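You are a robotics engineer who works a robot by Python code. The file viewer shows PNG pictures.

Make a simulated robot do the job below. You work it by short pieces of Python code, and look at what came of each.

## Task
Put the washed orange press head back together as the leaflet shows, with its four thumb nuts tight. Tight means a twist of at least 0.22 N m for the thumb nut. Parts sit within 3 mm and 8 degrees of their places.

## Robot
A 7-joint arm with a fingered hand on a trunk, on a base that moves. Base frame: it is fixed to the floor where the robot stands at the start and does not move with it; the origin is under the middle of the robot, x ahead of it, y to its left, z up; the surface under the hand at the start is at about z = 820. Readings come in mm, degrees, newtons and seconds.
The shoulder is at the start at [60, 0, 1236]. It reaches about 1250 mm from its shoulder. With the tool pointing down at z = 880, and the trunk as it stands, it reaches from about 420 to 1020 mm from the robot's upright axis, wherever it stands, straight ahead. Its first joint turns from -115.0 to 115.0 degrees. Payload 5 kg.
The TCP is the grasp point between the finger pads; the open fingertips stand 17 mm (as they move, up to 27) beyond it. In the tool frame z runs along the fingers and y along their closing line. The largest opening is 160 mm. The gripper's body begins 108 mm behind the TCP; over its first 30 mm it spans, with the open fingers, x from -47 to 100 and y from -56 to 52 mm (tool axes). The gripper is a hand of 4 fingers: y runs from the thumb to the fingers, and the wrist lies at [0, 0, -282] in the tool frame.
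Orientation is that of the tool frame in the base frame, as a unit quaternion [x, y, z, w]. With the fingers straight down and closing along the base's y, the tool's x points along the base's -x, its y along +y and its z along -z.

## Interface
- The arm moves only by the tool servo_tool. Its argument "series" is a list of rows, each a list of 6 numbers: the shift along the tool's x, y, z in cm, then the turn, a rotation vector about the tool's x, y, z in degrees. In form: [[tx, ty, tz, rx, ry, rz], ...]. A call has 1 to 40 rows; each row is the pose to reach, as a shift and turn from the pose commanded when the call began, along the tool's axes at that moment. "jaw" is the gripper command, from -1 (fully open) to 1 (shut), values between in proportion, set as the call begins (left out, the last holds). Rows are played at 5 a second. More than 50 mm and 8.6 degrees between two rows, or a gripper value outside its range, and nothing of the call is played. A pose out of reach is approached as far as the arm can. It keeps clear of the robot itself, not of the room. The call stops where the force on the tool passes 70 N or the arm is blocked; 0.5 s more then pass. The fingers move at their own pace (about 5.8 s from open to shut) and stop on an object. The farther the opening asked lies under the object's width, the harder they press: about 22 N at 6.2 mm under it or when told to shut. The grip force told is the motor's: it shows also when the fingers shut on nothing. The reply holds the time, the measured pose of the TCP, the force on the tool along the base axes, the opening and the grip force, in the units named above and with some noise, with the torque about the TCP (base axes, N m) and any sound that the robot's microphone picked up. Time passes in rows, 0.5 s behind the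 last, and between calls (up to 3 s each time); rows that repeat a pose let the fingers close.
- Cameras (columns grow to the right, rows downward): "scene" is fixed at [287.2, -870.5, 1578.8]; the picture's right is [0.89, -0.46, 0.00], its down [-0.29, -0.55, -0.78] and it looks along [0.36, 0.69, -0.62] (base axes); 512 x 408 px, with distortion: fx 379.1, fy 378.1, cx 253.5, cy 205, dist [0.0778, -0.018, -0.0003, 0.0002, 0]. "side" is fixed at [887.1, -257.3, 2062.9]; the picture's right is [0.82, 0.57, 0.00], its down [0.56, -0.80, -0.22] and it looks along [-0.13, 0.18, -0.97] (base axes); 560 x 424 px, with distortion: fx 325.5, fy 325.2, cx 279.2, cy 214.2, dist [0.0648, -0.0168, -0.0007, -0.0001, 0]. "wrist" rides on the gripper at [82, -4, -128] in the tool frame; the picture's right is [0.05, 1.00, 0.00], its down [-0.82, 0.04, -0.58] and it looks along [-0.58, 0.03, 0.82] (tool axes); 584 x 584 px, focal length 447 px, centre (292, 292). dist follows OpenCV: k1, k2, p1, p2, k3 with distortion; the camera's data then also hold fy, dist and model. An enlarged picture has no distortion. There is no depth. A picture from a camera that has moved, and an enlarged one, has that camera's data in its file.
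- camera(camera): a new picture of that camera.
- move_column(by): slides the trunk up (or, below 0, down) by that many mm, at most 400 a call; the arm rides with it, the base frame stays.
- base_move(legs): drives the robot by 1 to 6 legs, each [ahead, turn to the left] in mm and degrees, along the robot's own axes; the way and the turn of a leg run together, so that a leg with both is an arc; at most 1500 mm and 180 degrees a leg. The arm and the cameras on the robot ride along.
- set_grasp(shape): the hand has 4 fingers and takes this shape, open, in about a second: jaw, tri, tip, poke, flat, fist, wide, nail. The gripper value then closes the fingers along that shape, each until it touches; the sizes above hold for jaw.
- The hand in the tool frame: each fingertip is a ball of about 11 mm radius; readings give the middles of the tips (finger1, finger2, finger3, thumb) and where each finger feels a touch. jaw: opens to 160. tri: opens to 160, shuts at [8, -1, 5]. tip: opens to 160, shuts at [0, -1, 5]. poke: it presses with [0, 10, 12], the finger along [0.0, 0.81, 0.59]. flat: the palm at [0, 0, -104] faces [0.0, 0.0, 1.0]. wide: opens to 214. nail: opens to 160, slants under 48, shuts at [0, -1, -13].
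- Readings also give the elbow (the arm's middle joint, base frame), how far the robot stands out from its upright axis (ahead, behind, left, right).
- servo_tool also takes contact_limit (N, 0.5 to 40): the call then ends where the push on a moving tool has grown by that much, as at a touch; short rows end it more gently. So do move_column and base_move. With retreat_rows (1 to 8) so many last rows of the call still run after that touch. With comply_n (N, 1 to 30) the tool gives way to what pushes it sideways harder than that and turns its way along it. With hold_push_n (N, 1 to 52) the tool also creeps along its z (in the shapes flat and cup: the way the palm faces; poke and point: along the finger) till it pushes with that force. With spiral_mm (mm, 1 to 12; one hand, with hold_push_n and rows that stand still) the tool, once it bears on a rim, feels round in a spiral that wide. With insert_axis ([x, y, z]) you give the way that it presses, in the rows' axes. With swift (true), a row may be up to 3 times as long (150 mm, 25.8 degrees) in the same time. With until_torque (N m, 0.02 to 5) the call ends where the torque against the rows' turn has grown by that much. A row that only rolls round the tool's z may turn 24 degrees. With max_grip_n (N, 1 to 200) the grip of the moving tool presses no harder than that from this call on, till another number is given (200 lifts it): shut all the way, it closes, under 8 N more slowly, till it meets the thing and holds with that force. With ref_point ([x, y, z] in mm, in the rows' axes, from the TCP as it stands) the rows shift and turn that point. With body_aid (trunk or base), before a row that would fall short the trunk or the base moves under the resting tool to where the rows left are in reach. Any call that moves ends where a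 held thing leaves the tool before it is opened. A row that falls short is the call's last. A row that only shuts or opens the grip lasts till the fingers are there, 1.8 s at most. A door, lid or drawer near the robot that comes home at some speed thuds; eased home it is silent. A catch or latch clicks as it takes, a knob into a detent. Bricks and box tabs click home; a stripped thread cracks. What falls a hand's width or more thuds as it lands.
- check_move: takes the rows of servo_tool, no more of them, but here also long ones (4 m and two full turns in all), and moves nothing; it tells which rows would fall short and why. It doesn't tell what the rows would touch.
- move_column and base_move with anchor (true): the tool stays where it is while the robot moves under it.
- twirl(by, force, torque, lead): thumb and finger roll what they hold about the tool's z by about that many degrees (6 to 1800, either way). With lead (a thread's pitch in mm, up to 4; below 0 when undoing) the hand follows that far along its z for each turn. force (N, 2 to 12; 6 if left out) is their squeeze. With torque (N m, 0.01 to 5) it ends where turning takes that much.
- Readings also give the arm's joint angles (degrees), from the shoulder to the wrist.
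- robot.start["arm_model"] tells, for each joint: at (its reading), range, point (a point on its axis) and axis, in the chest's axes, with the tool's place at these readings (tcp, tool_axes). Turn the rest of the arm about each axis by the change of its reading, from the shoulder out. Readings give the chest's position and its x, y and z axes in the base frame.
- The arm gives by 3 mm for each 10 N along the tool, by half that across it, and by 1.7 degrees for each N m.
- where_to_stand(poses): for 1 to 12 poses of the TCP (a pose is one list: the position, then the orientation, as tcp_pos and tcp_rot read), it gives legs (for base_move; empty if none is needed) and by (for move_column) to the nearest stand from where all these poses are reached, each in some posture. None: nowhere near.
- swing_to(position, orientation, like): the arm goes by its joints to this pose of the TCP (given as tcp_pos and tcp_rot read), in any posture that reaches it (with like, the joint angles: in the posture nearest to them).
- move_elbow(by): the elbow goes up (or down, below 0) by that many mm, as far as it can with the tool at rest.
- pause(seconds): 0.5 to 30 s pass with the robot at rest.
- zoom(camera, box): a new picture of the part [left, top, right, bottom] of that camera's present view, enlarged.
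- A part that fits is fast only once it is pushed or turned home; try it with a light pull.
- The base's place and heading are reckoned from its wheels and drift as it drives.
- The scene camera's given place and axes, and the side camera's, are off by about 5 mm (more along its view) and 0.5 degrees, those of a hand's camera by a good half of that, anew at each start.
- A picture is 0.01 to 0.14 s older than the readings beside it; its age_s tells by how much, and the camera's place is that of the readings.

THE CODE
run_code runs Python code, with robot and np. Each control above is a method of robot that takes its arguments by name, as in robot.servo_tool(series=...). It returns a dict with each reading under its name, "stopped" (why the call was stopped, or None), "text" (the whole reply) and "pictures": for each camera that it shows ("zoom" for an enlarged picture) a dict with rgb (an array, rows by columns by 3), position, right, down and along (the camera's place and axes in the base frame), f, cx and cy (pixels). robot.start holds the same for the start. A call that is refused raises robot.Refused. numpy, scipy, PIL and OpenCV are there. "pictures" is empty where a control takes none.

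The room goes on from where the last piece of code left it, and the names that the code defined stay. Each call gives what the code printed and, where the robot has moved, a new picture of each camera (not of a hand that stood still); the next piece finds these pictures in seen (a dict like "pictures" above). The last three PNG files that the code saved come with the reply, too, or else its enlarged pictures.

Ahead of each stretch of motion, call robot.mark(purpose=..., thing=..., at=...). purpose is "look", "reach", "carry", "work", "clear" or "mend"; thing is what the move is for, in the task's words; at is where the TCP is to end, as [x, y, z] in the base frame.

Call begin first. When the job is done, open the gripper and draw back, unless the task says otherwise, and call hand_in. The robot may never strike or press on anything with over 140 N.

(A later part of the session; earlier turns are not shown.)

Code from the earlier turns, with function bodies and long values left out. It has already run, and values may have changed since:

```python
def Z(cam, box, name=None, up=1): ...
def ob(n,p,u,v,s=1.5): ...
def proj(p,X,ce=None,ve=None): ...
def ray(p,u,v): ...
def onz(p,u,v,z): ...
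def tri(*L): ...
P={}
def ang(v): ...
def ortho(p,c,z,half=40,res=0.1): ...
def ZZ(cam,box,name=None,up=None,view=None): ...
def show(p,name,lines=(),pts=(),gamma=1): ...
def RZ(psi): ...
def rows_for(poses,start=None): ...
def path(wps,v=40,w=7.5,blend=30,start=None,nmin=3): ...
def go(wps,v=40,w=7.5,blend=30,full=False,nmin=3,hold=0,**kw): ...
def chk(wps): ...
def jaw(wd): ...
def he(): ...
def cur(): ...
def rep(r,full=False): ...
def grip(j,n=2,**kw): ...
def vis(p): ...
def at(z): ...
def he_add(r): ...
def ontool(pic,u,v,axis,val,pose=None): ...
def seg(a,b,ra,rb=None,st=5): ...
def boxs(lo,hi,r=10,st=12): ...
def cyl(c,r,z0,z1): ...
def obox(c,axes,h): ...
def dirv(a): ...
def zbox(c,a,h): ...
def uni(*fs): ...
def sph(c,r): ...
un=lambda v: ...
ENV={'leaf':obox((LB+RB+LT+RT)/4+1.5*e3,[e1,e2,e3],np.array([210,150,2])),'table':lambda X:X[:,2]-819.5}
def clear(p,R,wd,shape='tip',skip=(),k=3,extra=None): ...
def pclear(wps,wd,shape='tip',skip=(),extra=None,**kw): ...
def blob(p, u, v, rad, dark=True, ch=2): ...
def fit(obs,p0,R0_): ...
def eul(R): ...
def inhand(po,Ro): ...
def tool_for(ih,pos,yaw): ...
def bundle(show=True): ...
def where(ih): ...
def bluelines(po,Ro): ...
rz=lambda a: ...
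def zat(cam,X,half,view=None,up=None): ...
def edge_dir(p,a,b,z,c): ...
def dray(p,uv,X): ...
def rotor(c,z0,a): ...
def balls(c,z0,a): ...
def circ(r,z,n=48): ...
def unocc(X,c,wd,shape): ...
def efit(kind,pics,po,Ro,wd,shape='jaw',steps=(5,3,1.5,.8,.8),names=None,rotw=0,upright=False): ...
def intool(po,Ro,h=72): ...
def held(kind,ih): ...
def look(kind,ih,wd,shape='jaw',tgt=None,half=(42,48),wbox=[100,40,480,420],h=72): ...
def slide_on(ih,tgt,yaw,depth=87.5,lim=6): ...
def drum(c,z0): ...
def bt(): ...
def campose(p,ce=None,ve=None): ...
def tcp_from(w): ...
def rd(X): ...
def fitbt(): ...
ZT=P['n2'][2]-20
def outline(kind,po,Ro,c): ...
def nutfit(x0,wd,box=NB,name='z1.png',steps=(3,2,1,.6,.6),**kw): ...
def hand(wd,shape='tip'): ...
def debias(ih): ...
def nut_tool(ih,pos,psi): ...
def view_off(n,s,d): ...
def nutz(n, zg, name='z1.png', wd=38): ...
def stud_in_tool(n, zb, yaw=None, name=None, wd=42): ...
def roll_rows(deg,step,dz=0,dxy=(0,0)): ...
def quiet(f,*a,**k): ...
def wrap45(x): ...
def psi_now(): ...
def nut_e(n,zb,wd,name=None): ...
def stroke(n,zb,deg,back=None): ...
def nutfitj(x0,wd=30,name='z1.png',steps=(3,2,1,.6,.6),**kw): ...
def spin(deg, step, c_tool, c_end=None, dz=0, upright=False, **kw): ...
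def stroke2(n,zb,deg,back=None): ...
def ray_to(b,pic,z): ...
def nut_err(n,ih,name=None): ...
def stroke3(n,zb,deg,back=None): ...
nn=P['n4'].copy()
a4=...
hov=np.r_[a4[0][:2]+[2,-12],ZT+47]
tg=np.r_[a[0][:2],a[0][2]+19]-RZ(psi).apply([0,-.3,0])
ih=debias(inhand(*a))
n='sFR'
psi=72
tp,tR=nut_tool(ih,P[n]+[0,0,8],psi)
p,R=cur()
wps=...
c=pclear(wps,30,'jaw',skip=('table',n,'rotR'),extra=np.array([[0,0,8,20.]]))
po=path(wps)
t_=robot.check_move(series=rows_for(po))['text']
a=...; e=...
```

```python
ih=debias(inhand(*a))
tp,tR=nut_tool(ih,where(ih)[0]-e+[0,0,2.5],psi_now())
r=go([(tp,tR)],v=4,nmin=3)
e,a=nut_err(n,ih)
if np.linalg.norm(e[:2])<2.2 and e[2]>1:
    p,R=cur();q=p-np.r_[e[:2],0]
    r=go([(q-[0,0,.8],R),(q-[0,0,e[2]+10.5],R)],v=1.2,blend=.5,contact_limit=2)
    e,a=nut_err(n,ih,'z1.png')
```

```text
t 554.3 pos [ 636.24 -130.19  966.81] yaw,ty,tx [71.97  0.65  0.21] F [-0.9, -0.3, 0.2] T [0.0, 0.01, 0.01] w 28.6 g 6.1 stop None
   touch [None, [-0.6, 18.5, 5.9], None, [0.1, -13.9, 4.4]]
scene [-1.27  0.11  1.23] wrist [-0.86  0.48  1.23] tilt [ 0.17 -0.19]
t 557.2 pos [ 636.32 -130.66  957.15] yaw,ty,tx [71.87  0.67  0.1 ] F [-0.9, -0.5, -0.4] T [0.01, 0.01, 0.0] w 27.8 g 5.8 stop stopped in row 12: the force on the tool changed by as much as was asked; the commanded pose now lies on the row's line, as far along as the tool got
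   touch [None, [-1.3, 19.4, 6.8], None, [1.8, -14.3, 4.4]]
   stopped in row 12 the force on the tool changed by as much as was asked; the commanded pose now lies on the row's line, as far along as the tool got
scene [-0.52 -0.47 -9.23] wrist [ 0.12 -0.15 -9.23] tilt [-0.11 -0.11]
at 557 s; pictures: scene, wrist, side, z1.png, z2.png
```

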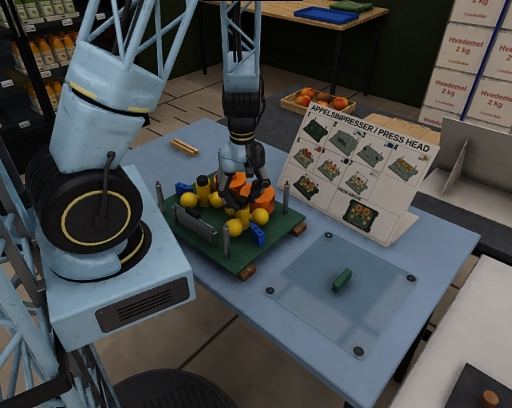

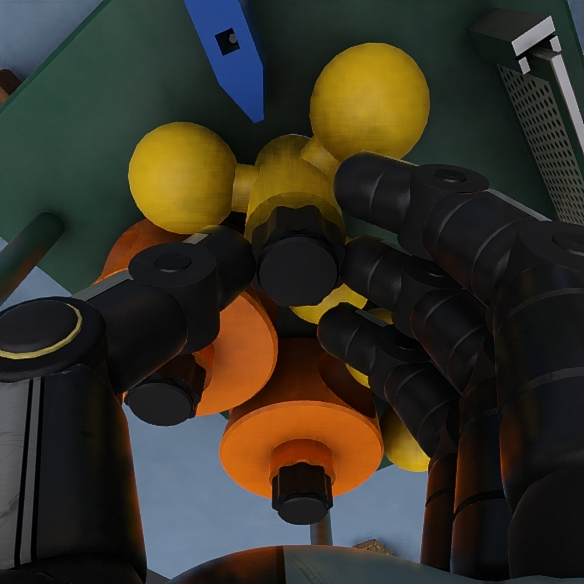

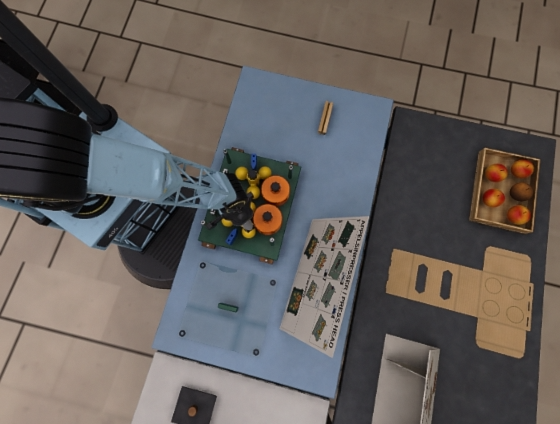

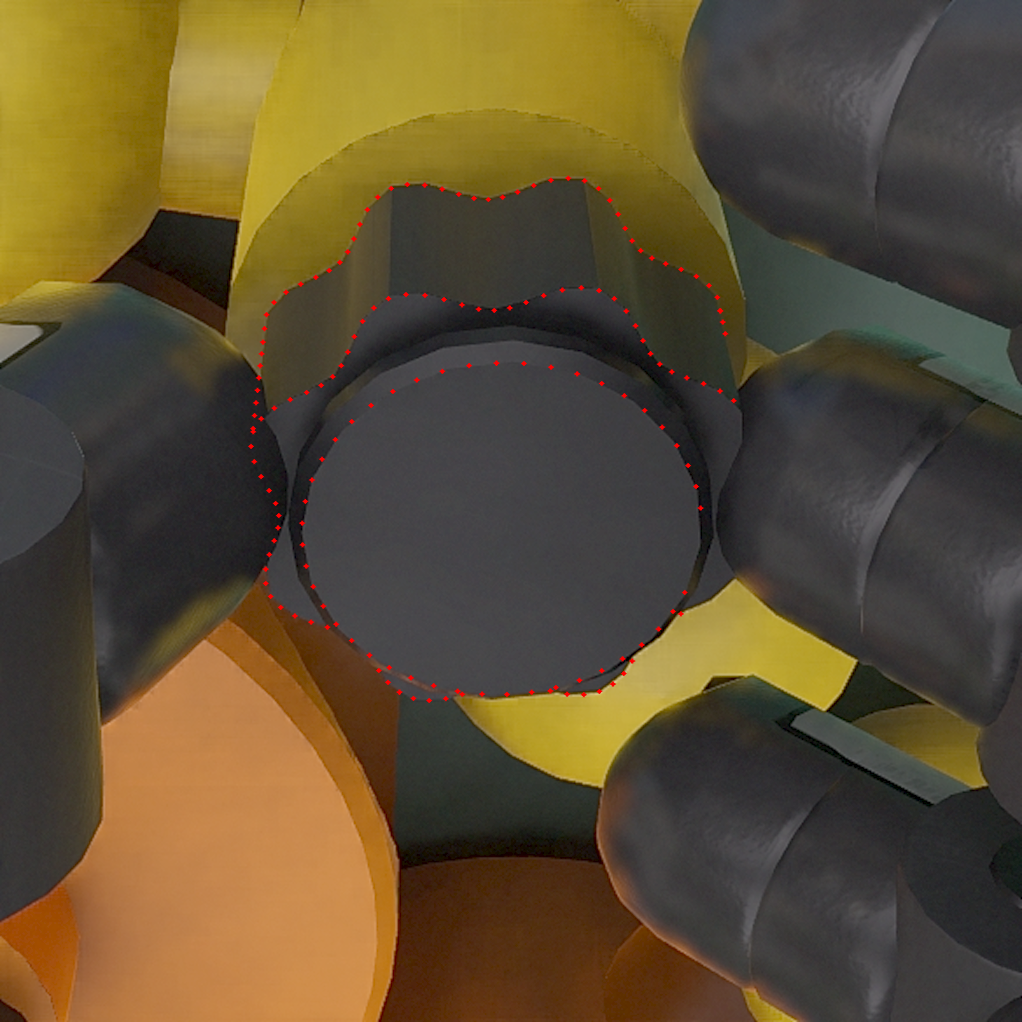

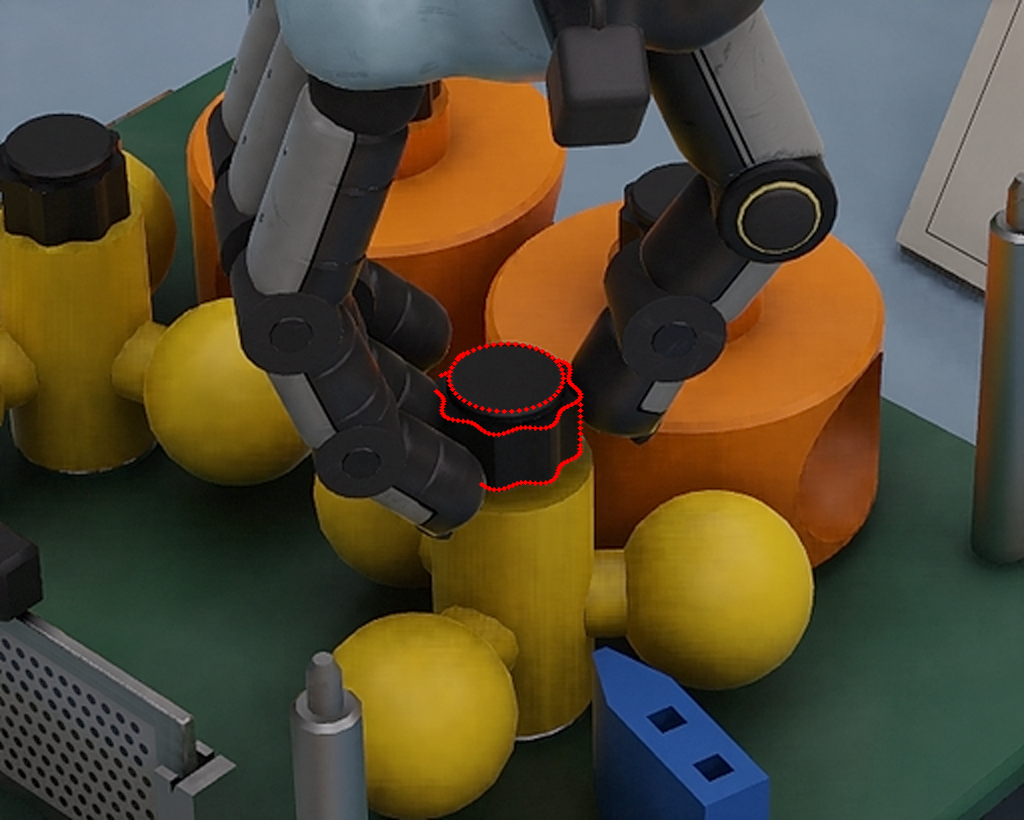

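```python
robot.mark(purpose='work',thing='fourth thumb nut: screw down',at=rd(np.r_[P[n][:2],951]))
zb=938.5
r,zb,why=stroke3(n,zb,250);print(zb,why)
for i in range(5):
    if why in('back','off') or r['stopped'] or r['wrist_torque'][2]>0.09: break
    r,zb,why=stroke3(n,zb,285,285);print(zb,why)
```

```text
t 561.1 pos [ 634.88 -129.38  955.8 ] yaw,ty,tx [-178.42   -0.26   -0.12] F [-4.1, -0.4, -0.5] T [-0.02, 0.05, 0.05] w 27.3 g 6.1 stop None
   touch [None, [-1.0, 17.7, 6.7], None, [1.5, -14.6, 4.6]]
 end e [-0.58  1.71 18.4 ] slip 0.5 z 937.4 [-61.1, 29.8, -34.5, 138.6, 46.2, 22.6, 75.4]
937.6319444444445 None
t 566.5 pos [ 635.17 -128.63  955.85] yaw,ty,tx [106.79  -0.03  -0.21] F [-0.3, 0.2, 0.1] T [-0.03, -0.01, 0.0] w 42.7 g 0.1 stop None
 open e [ 1.3   1.23 18.39] -9.5 937.5
t 572.0 pos [ 633.84 -130.01  954.9 ] yaw,ty,tx [-178.49    0.03   -0.04] F [-2.5, 4.5, -0.4] T [0.03, -0.01, 0.04] w 24.3 g 6.9 stop None
   touch [None, [-0.5, 17.0, 5.9], None, [-0.8, -15.5, 4.0]]
 end e [ 0.87  1.12 18.22] slip 6.5 z 936.7 [-60.7, 29.7, -34.3, 138.8, 46.5, 22.6, 75.0]
936.6423611111111 None
t 577.5 pos [ 635.37 -130.65  952.9 ] yaw,ty,tx [106.75  -0.17  -0.37] F [-0.7, -0.5, -0.1] T [-0.01, -0.01, 0.02] w 41.8 g 0.1 stop None
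 open e [-0.93  1.48 17.83] -18.4 935.1
t 583.8 pos [ 633.11 -128.98  953.5 ] yaw,ty,tx [-178.86   -0.11    0.21] F [-2.4, 3.3, 0.1] T [-0.01, -0.03, 0.02] w 25.1 g 7.5 stop None
   touch [None, [1.1, 18.4, 6.9], None, [-0.7, -14.9, 3.8]]
 end e [ 1.17  1.35 17.69] slip 12.3 z 935.8 [-60.1, 29.7, -33.7, 139.0, 47.8, 22.1, 74.0]
935.6527777777777 seated?
t 588.8 pos [ 635.71 -128.97  952.9 ] yaw,ty,tx [106.98   0.16   0.03] F [-0.4, -0.9, -0.6] T [0.03, 0.03, 0.03] w 41.3 g 0.1 stop None
 open e [ 0.51  0.91 17.07] -21.5 935.8
t 594.8 pos [ 633.27 -128.65  953.5 ] yaw,ty,tx [-178.46    0.02   -0.01] F [0.5, 2.9, 0.4] T [-0.01, 0.01, 0.01] w 24.5 g 7.6 stop None
   touch [None, [2.4, 18.6, 7.1], None, [-1.9, -15.2, 3.5]]
 end e [ 1.12  2.18 18.2 ] slip 10.8 z 935.3 [-60.6, 29.9, -33.8, 138.7, 46.6, 22.3, 75.1]
934.6631944444443 seated?
t 600.0 pos [ 635.84 -129.13  953.37] yaw,ty,tx [106.76  -0.16  -0.08] F [0.1, -0.2, 0.5] T [0.02, 0.03, 0.02] w 42.1 g 0.0 stop None
 open e [-0.3   1.62 18.38] 19.2 935.0
t 606.3 pos [ 634.06 -130.17  951.93] yaw,ty,tx [-178.64   -0.43    0.35] F [1.4, 2.8, -0.2] T [-0.03, 0.0, 0.04] w 27.6 g 8.8 stop None
   touch [None, [-0.7, 18.8, 6.4], None, [0.1, -16.5, 4.2]]
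 end e [-0.37  1.6  18.07] slip 1.0 z 933.8 [-59.1, 29.5, -32.5, 139.0, 46.9, 21.3, 74.7]
933.673611111111 None
t 611.6 pos [ 634.8  -129.18  951.46] yaw,ty,tx [106.73  -0.02   0.15] F [0.2, -0.1, -1.0] T [-0.02, -0.02, 0.0] w 42.6 g 0.1 stop None
 open e [ 0.55  0.25 18.22] 4.9 933.2
t 615.7 pos [ 632.34 -131.6   952.3 ] yaw,ty,tx [-26.63   0.16   0.09] F [-4.4, -0.4, 0.5] T [-0.01, 0.03, 0.0] w 24.9 g 8.8 stop stopped in row 11: the torque grew by the amount asked; the commanded pose is now the measured one
   touch [None, [-1.5, 20.1, 6.9], None, [-0.2, -13.5, 4.0]]
   stopped in row 11 the torque grew by the amount asked; the commanded pose is now the measured one
 end e [-1.23  3.44 18.21] slip 10.6 z 934.1 [-28.4, 25.6, 1.8, 139.1, -2.7, 15.4, -30.2]
932.8 seated?
at 616 s; pictures: scene, wrist, side, z1.png
```

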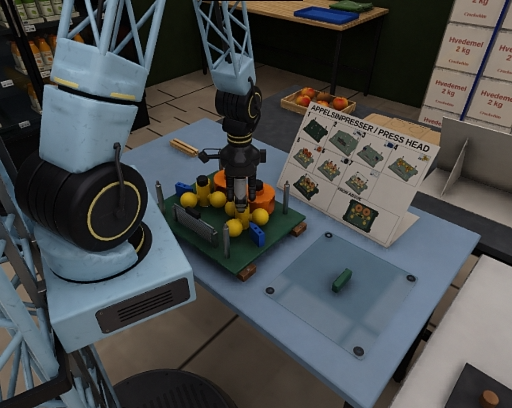

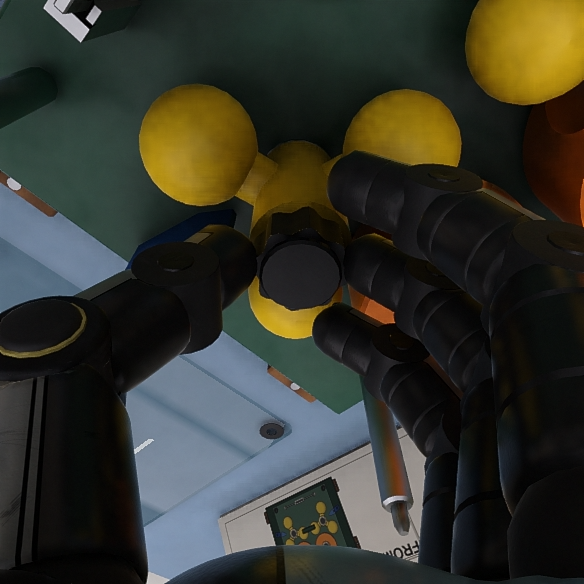

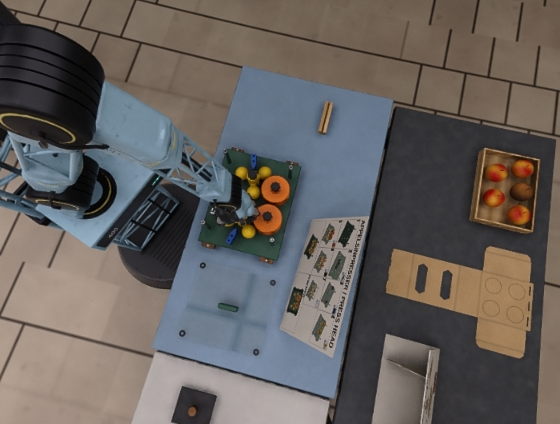

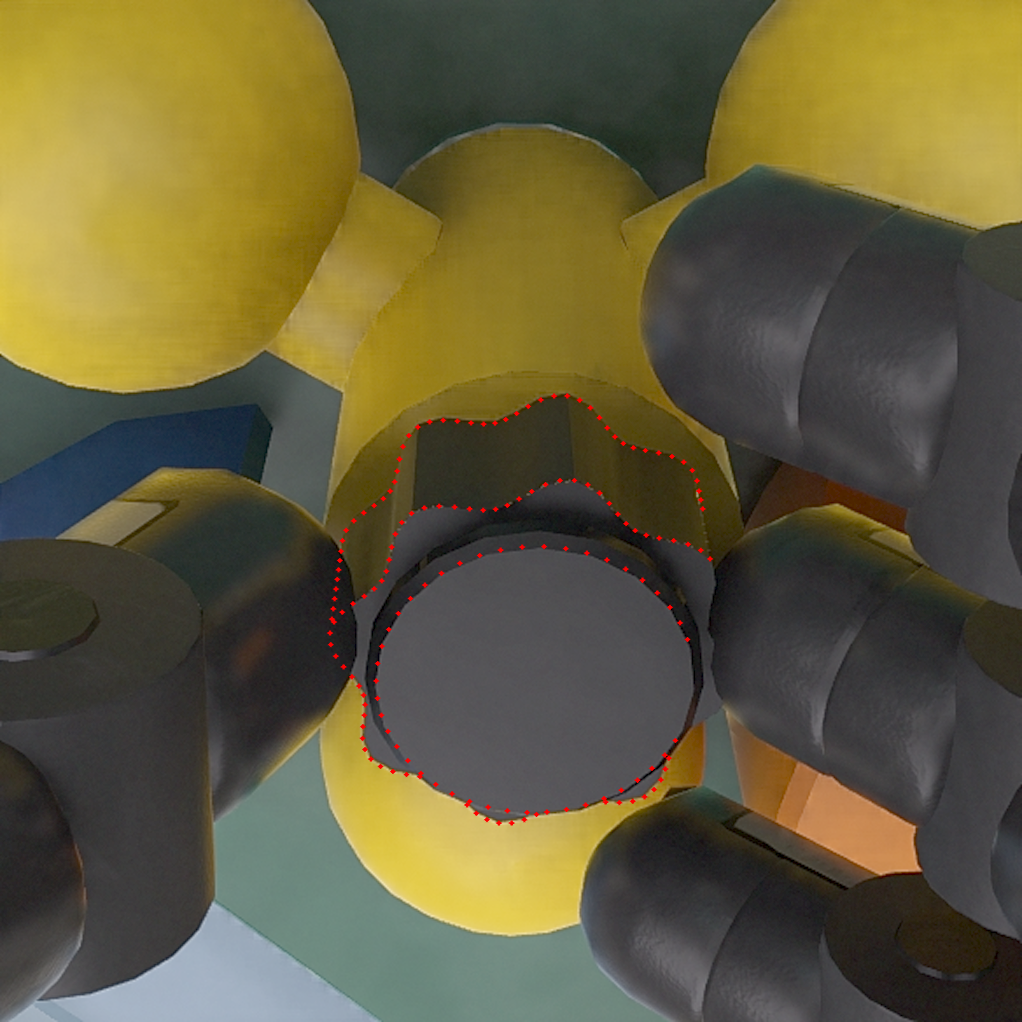

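```python
robot.mark(purpose='work',thing='fourth thumb nut: tighten',at=rd(cur()[0]))
e0,rel0,_=nut_e(n,932.8,26);print(e0,rel0,psi_now())
rows=[[-.1,.08,0,0,0,0]]*2+[[-.1,.08,0,0,0,x[5]] for x in roll_rows(70,2.5)]
r=rep(robot.servo_tool(series=rows,ref_point=[0,2,0],jaw=jaw(18),max_grip_n=20,until_torque=0.32))
e1,rel1,_=nut_e(n,932.8,26);print(e1,rel1,psi_now());print(r['text'][-200:])
cc=np.mean([P[k] for k in('cFL','cBL','cBR','cFR')],0);print(cc)
s=zat('scene',cc+[0,0,12],43);show(s,'z1.png',gamma=.7)
d=zat('side',cc+[0,0,12],47);show(d,'z2.png',gamma=.7)
s2=zat('scene',cc,100);show(s2,'z3.png',gamma=.7)
```

```text
[-1.17  3.43 18.1 ] 15.486723280620502 -26.627548402189582
t 617.7 pos [ 630.39 -132.2   951.78] yaw,ty,tx [-33.02   0.06   0.15] F [-3.1, -1.8, 0.5] T [0.06, -0.07, 0.24] w 23.4 g 19.3 stop stopped in row 7: the torque grew by the amount asked; the commanded pose is now the measured one
   touch [None, [-2.3, 21.3, 7.1], None, [-1.2, -12.9, 4.6]]
   stopped in row 7 the torque grew by the amount asked; the commanded pose is now the measured one
[-1.81  4.25 17.53] 19.320210358990586 -33.01881976988895
, -347.7, 1235.1]
chest axes: [[1.0, 0.0058, 0.0002], [-0.0058, 1.0, -0.0002], [-0.0002, 0.0002, 1.0]]
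stopped in row 7: the torque grew by the amount asked; the commanded pose is now the measured one
[ 774.69 -411.94  825.04]
at 618 s; pictures: scene, wrist, side, z1.png, z2.png, z3.png
```

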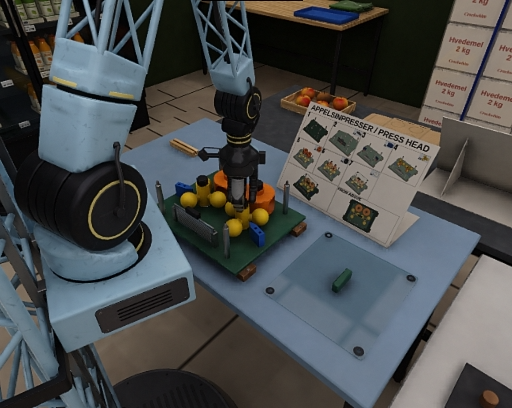

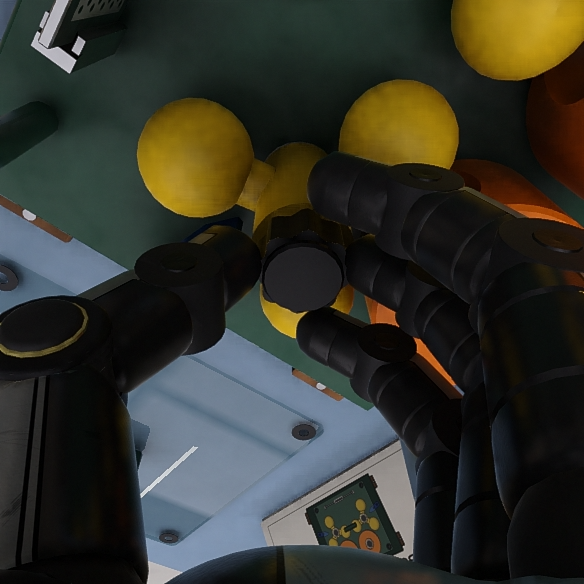

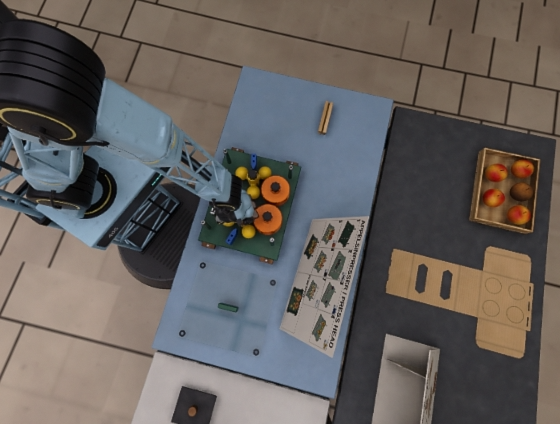

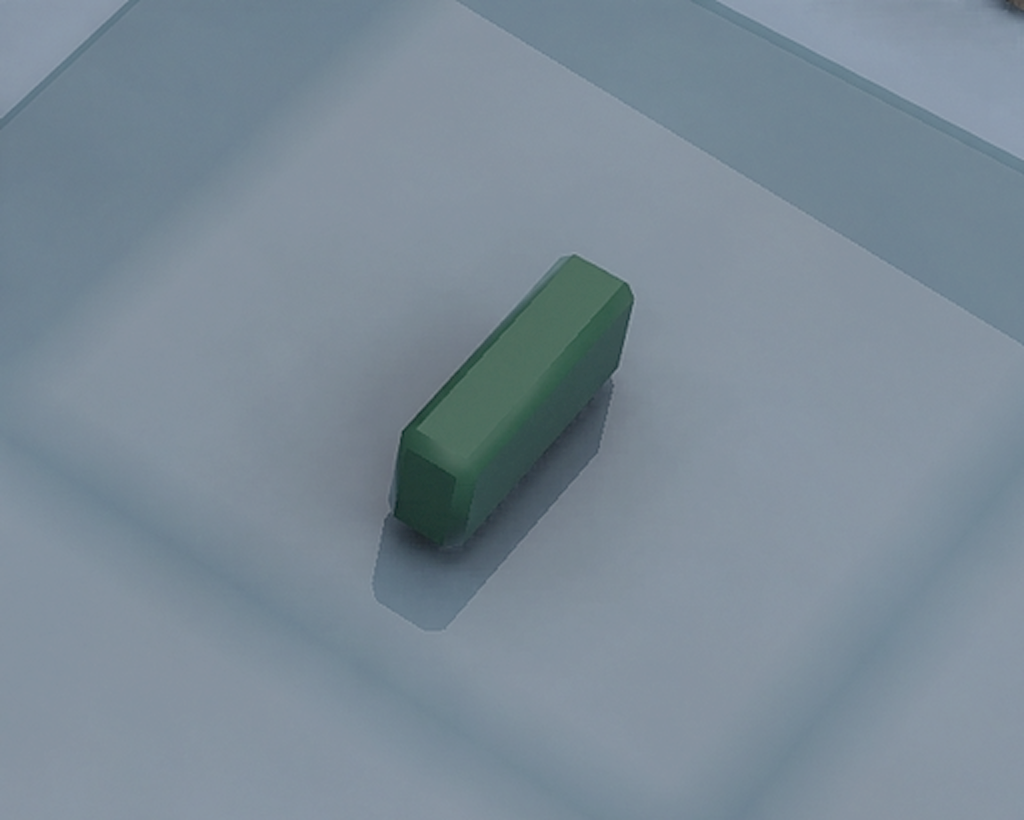

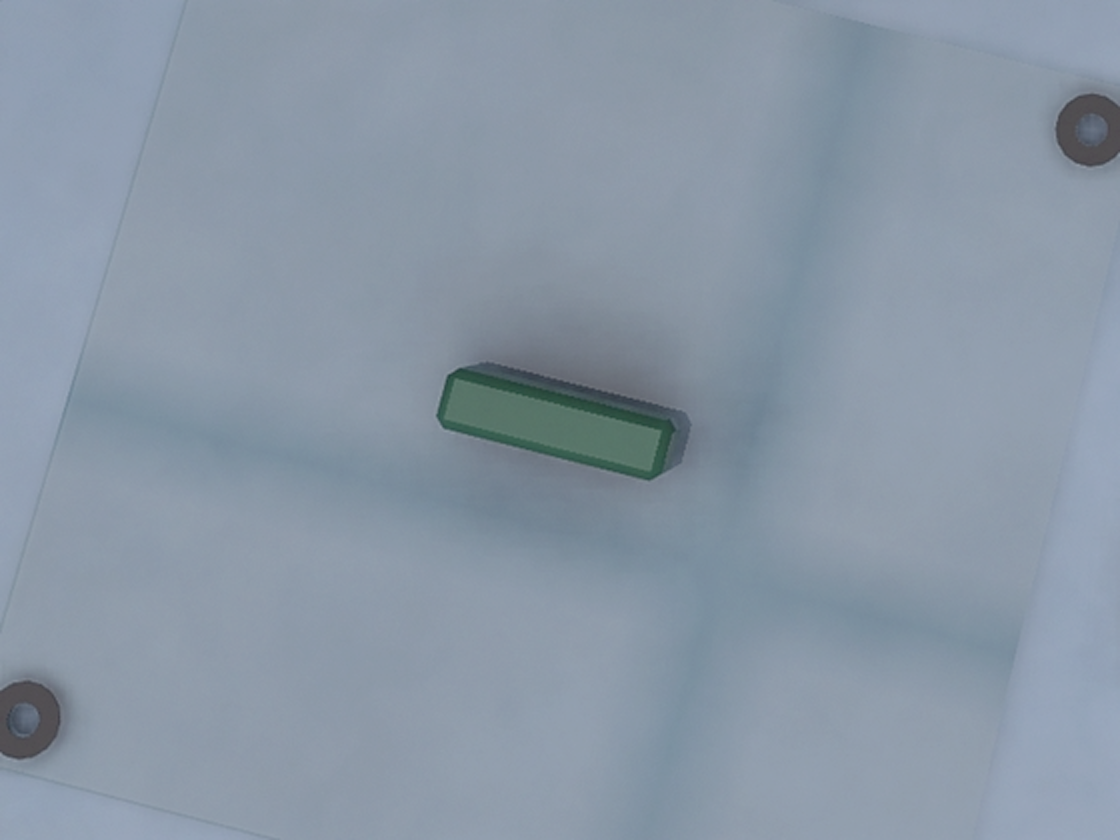

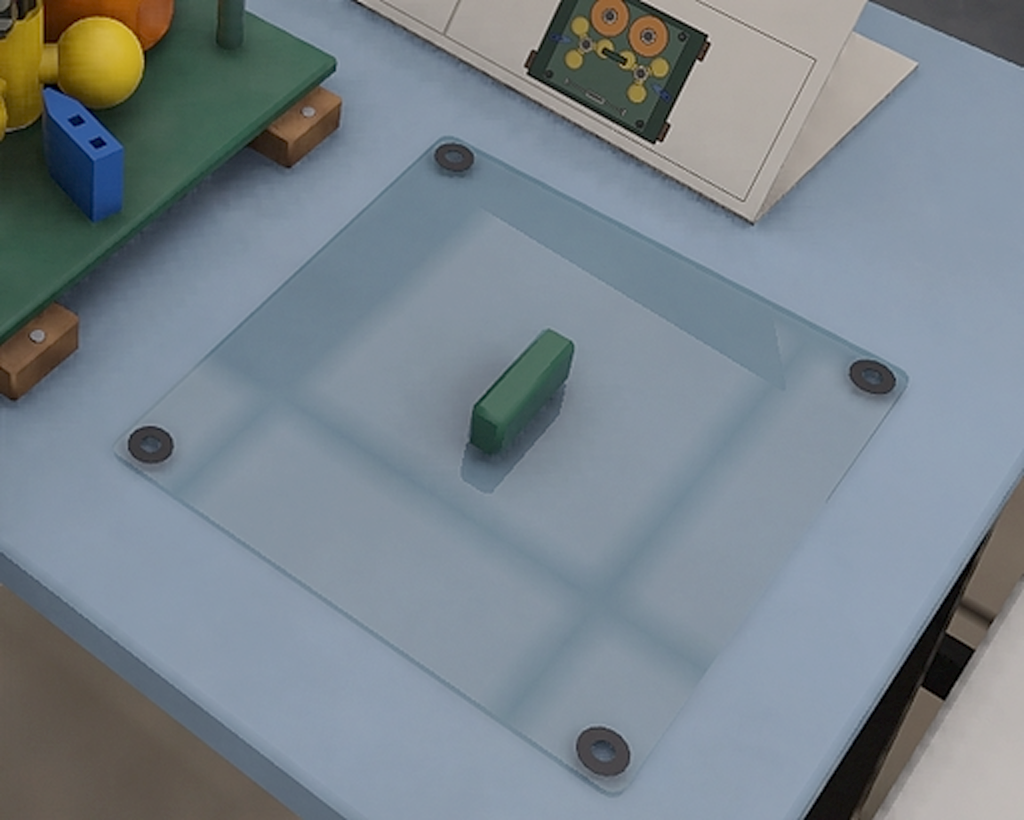

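```python
rows=[[-.07,0,0,0,0,x[5]] for x in roll_rows(20,2)]
r=rep(robot.servo_tool(series=rows,ref_point=[-1.5,4,0],until_torque=0.13))
e1,rel1,_=nut_e(n,932.8,26,'z1.png');print(e1,rel1,psi_now());print(r['text'][-200:])
```

```text
t 621.3 pos [ 630.65 -129.97  952.21] yaw,ty,tx [-53.26  -0.1    0.12] F [-3.3, -1.4, 0.5] T [0.0, 0.05, 0.14] w 21.4 g 13.0 stop None
   touch [None, [1.0, 19.2, 6.7], None, [-0.7, -12.9, 4.2]]
[-1.12  2.99 18.19] -5.152933965278258 -53.257489191936564
, y, heading: [208.6, -344.3, 0.1]
stands out: [501.0, 310.0, 350.0, 350.0]
chest position: [211.2, -347.6, 1235.1]
chest axes: [[1.0, 0.0059, 0.0003], [-0.0059, 1.0, -0.0003], [-0.0003, 0.0003, 1.0]]
at 621 s; pictures: scene, wrist, side, z1.png
```

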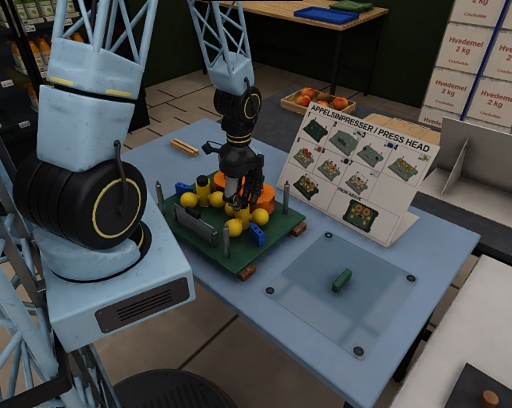

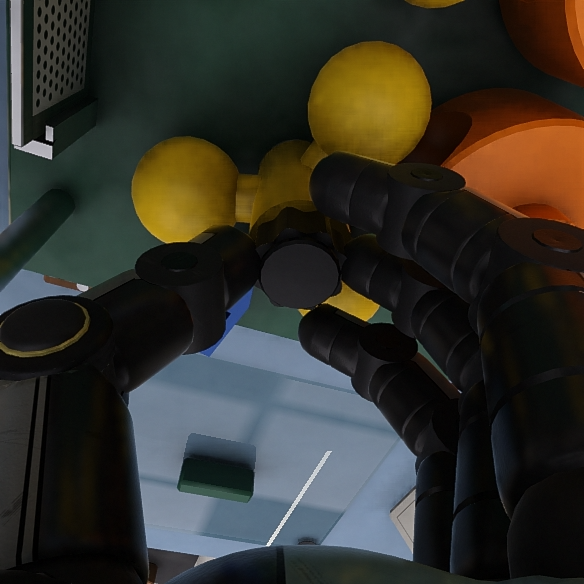

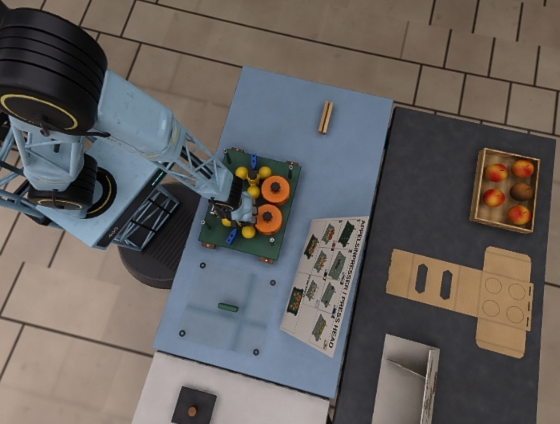

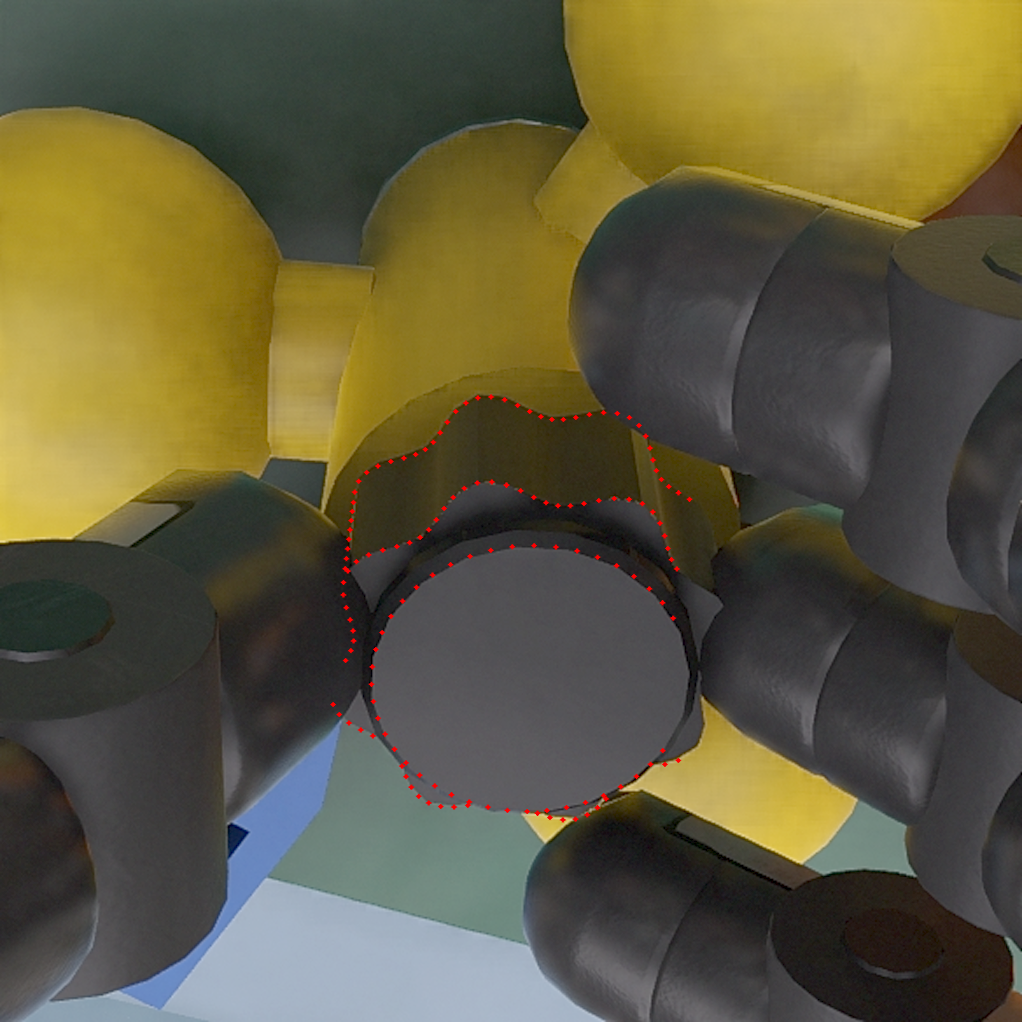

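```python
rows=[[-.07,0,0,0,0,0]]+[[-.07,0,0,0,0,x[5]] for x in roll_rows(22,2)]
r=rep(robot.servo_tool(series=rows,ref_point=[-.5,3,0],jaw=jaw(14),max_grip_n=25,until_torque=0.21))
e1,rel1,_=nut_e(n,932.8,26,'z1.png');print(e1,rel1,psi_now(),'nut yaw',wrap45(rel1+psi_now()),'before',wrap45(-5.15-53.26));print(r['text'][-200:])
```

```text
t 623.7 pos [ 629.38 -131.58  950.58] yaw,ty,tx [-60.59   0.11  -0.01] F [-1.6, -2.4, 0.5] T [0.06, -0.05, 0.21] w 19.6 g 20.4 stop stopped in row 7: the torque grew by the amount asked; the commanded pose is now the measured one
   touch [None, [0.7, 20.1, 7.4], None, [-0.1, -12.1, 4.3]]
   stopped in row 7 the torque grew by the amount asked; the commanded pose is now the measured one
[-0.4   4.17 18.13] 0.011281424726497846 -60.59296907040278 nut yaw -15.581687645676283 before -13.409999999999997
position: [211.5, -347.9, 1235.1]
chest axes: [[1.0, 0.006, 0.0], [-0.006, 1.0, 0.0], [0.0, 0.0, 1.0]]
stopped in row 7: the torque grew by the amount asked; the commanded pose is now the measured one
at 624 s; pictures: scene, wrist, side, z1.png
```

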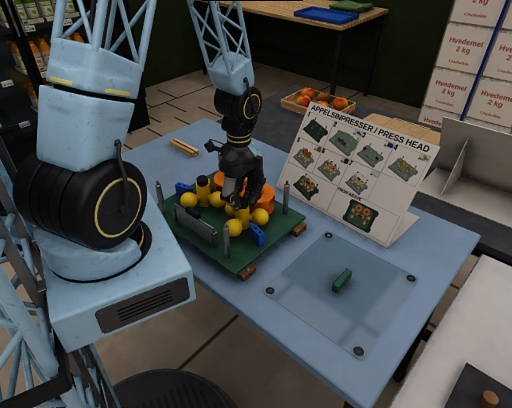

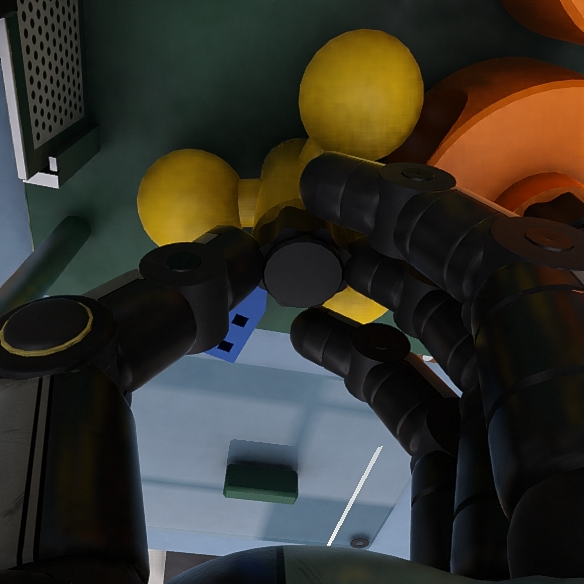

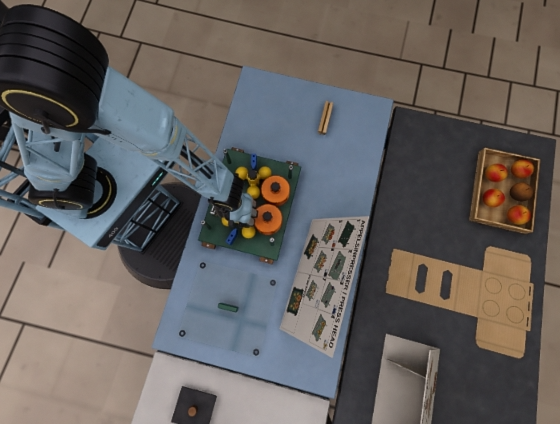

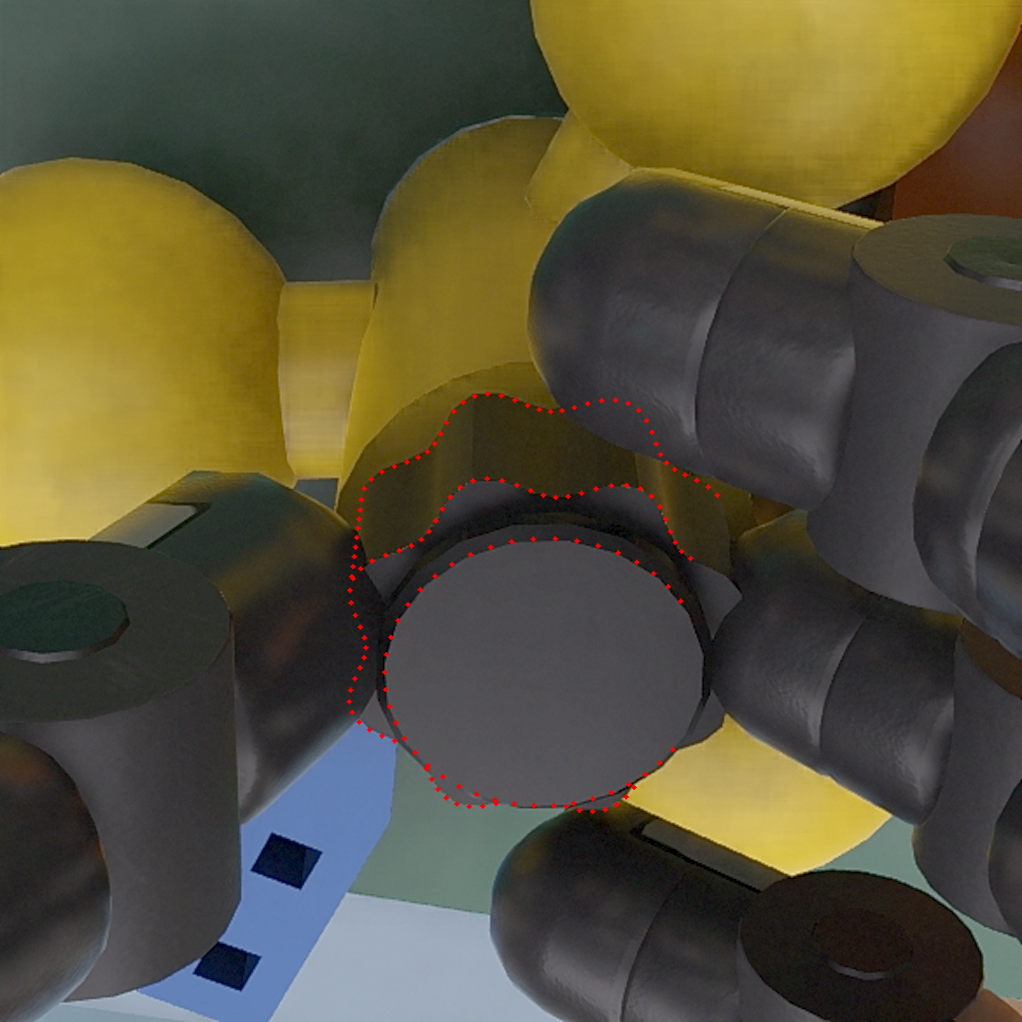

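```python
s=zat('scene',cc+[0,0,12],43);d=zat('side',cc+[0,0,12],47)
c1=tri((s,575,256),(d,662,428));c2=tri((s,627,282),(d,653,470));c3=tri((s,414,427),(d,457,379));c4=tri((s,464,458),(d,447,418))
print(c1,c2,c3,c4,np.mean([c1,c2,c3,c4],0),cc)
ycov=np.degrees(np.arctan2(*(P['cBL']-P['cFL']+P['cBR']-P['cFR'])[1::-1]));print(ycov)
pc=np.mean([P[k] for k in('postFL','postBL','postBR','postFR')],0);ypost=np.degrees(np.arctan2(*(P['postFR']-P['postFL']+P['postBR']-P['postBL'])[1::-1]));print(pc,ypost)
ENV['nutFR']=(lambda X,c=P['sFR'].copy(): np.maximum(np.hypot(X[:,0]-c[0],X[:,1]-c[1])-17.8,X[:,2]-953))
l=zat('scene',[955,-190,880],43);show(l,'z1.png',gamma=.8)
l=zat('side',[955,-190,880],47);show(l,'z2.png',gamma=.8)
d=zat('side',P['cBR'],47);show(d,'z3.png',pts=np.array([P['cBR']+[r_*np.cos(t),r_*np.sin(t),0] for r_ in (5,11) for t in np.arange(0,6.28,.5)]),gamma=.8)
```

```text
[ 802.4  -394.43  852.31] [ 807.4  -405.64  852.53] [ 743.09 -417.55  852.84] [ 747.51 -428.43  852.22] [ 775.1  -411.51  852.47] [ 774.69 -411.94  825.04]
21.24274787550827
[613.31 -52.35 976.04] -69.50914118176645
at 624 s; pictures: z1.png, z2.png, z3.png
```

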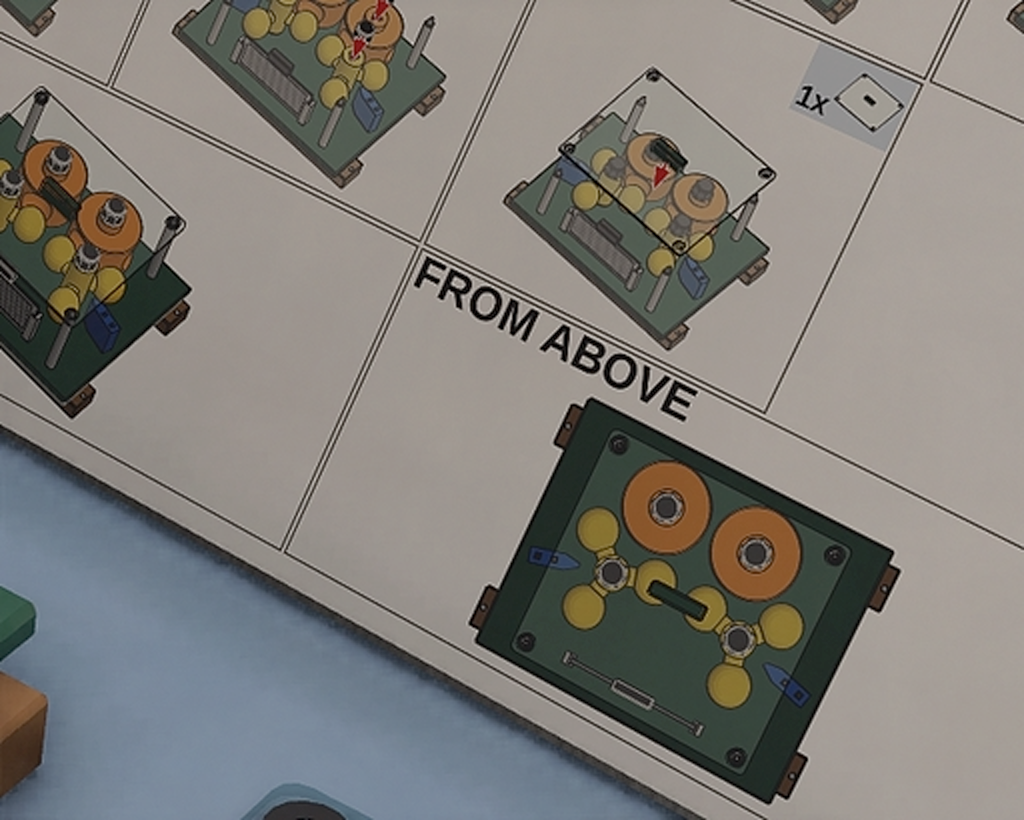

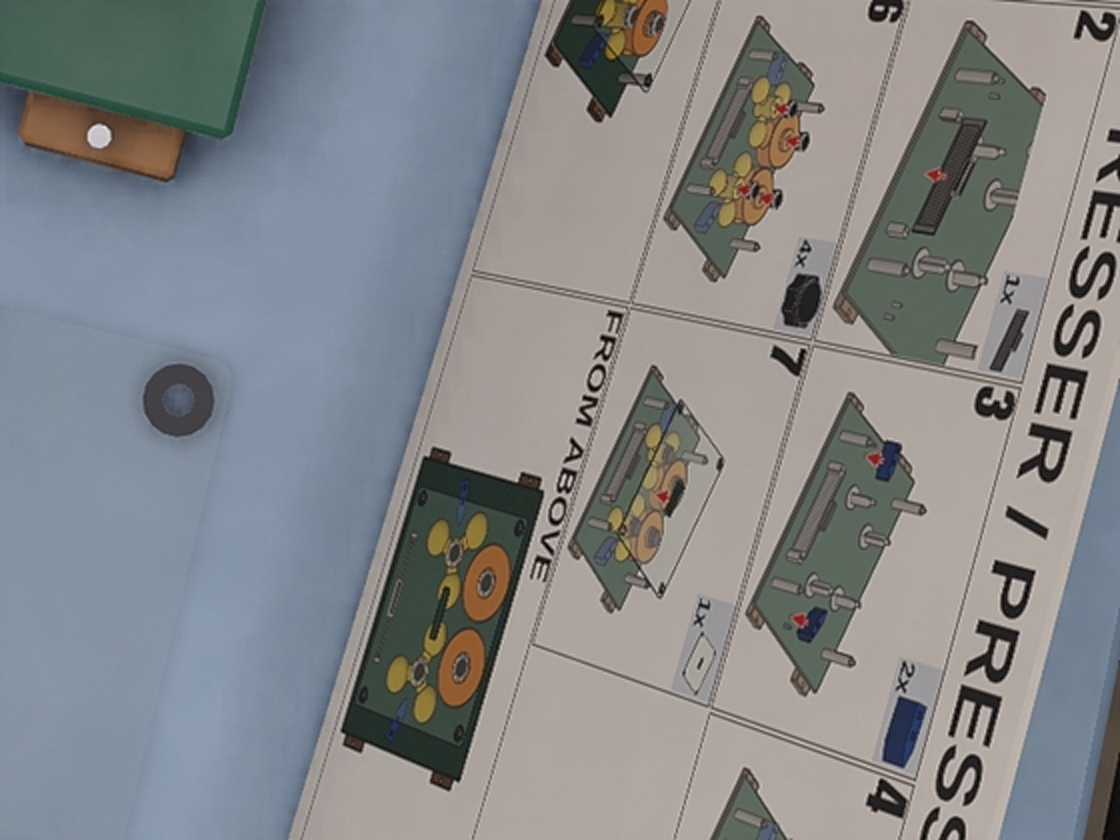

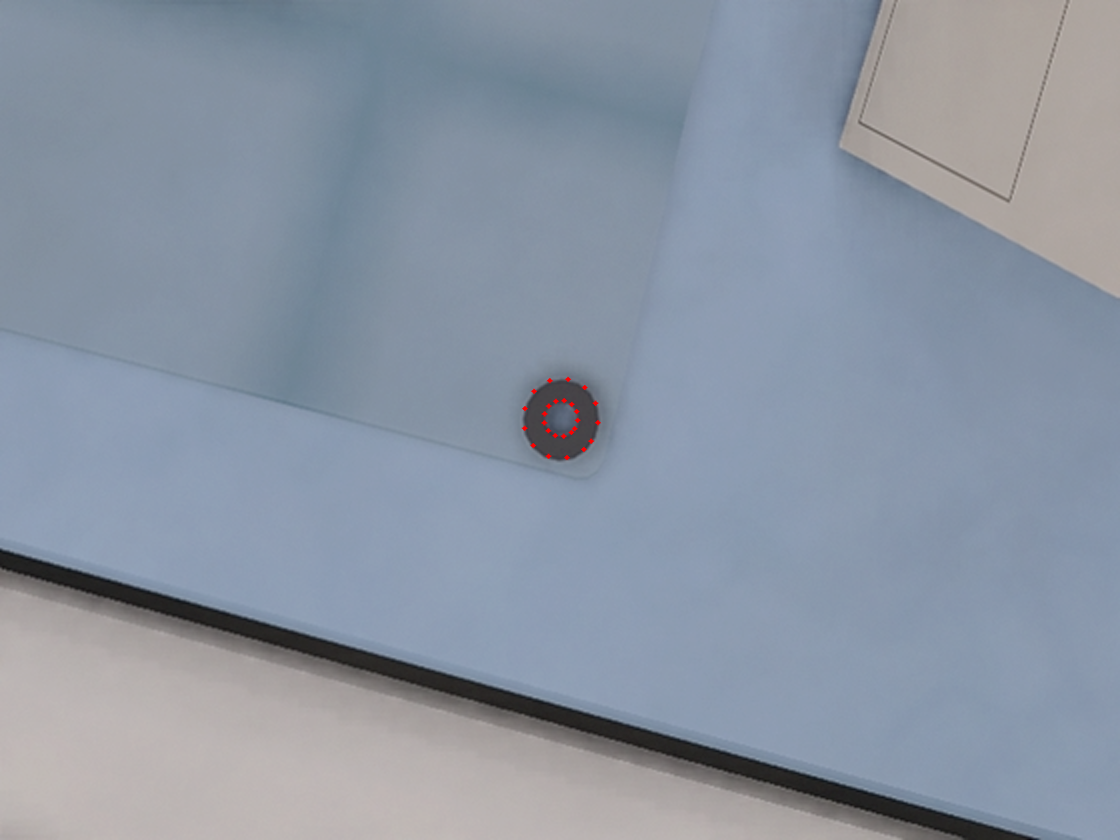

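```python
p,R=cur();psi=ycov
tg=np.r_[cc[:2],850]-RZ(psi).apply([0,-.5,0])
wps=[(p+[0,0,45],RZ(-59)),(p+[15,-30,85],RZ(-48)),(np.r_[tg[:2]+[-20,40],1010],RZ(psi-12)),(tg+[0,0,70],RZ(psi)),(tg,RZ(psi))]
c=pclear(wps,44,'jaw',skip=('nutFR','sFR','rotR','cover','table'))
po=path(wps);t_=robot.check_move(series=rows_for(po))['text'];print(len(po),t_)
def handle_pts(c,R):
    o=[]
    for z,hx,hy in ((27.4,32,6),(24.4,35,9),(3,35,9)):
        o+=[[x,sy*hy,z] for x in np.arange(-32,33,4) for sy in(1,-1)]+[[sx*hx,y,z] for y in (-6,-3,0,3,6) for sx in(1,-1)]
    return c+R.apply(o)
if c>9 and t_.startswith('every'):
    robot.mark(purpose='clear',thing='thumb nut on the right rotor',at=rd(p))
    grip(jaw(44),1,max_grip_n=20)
    robot.mark(purpose='reach',thing='clear cover, by its handle',at=rd(tg-[0,0,3.5]))
    r=go(wps)
    w=ZZ('wrist',[100,80,480,460],view=50,up=1.75);show(w,'z1.png',pts=handle_pts(cc,rz(ycov)),gamma=.6)
    s=zat('scene',cc+[0,0,22],43);show(s,'z2.png',gamma=.7)
```

```text
clear [('nutBR', (20.5, [0.0, 49.0, -24.0], [629.0, -132.0, 958.0])), ('drumR', (26.4, [0.0, 32.0, 6.0], [629.0, -132.0, 958.0])), ('sBR', (43.7, [0.0, 46.0, -13.0], [629.0, -132.0, 958.0]))]
18 every row is in reach
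fingertips at the last pose, as now bent (base frame): [[739.0, -419.0, 848.0], [761.0, -393.0, 844.0], [795.0, -398.0, 848.0], [779.0, -439.0, 847.0]]
t 625.4 pos [ 630.79 -131.17  951.7 ] yaw,ty,tx [-61.19   0.14  -0.04] F [-0.18, -0.62, 0.26] T [0.01, -0.01, 0.0] w 44.2 g 0.0 stop None
t 629.3 pos [ 775.17 -413.52  851.21] yaw,ty,tx [21.22 -0.01 -0.09] F [-0.4, 0.4, 0.4] T [-0.02, 0.05, -0.03] w 44.1 g 0.1 stop None
at 629 s; pictures: scene, wrist, side, z1.png, z2.png
```

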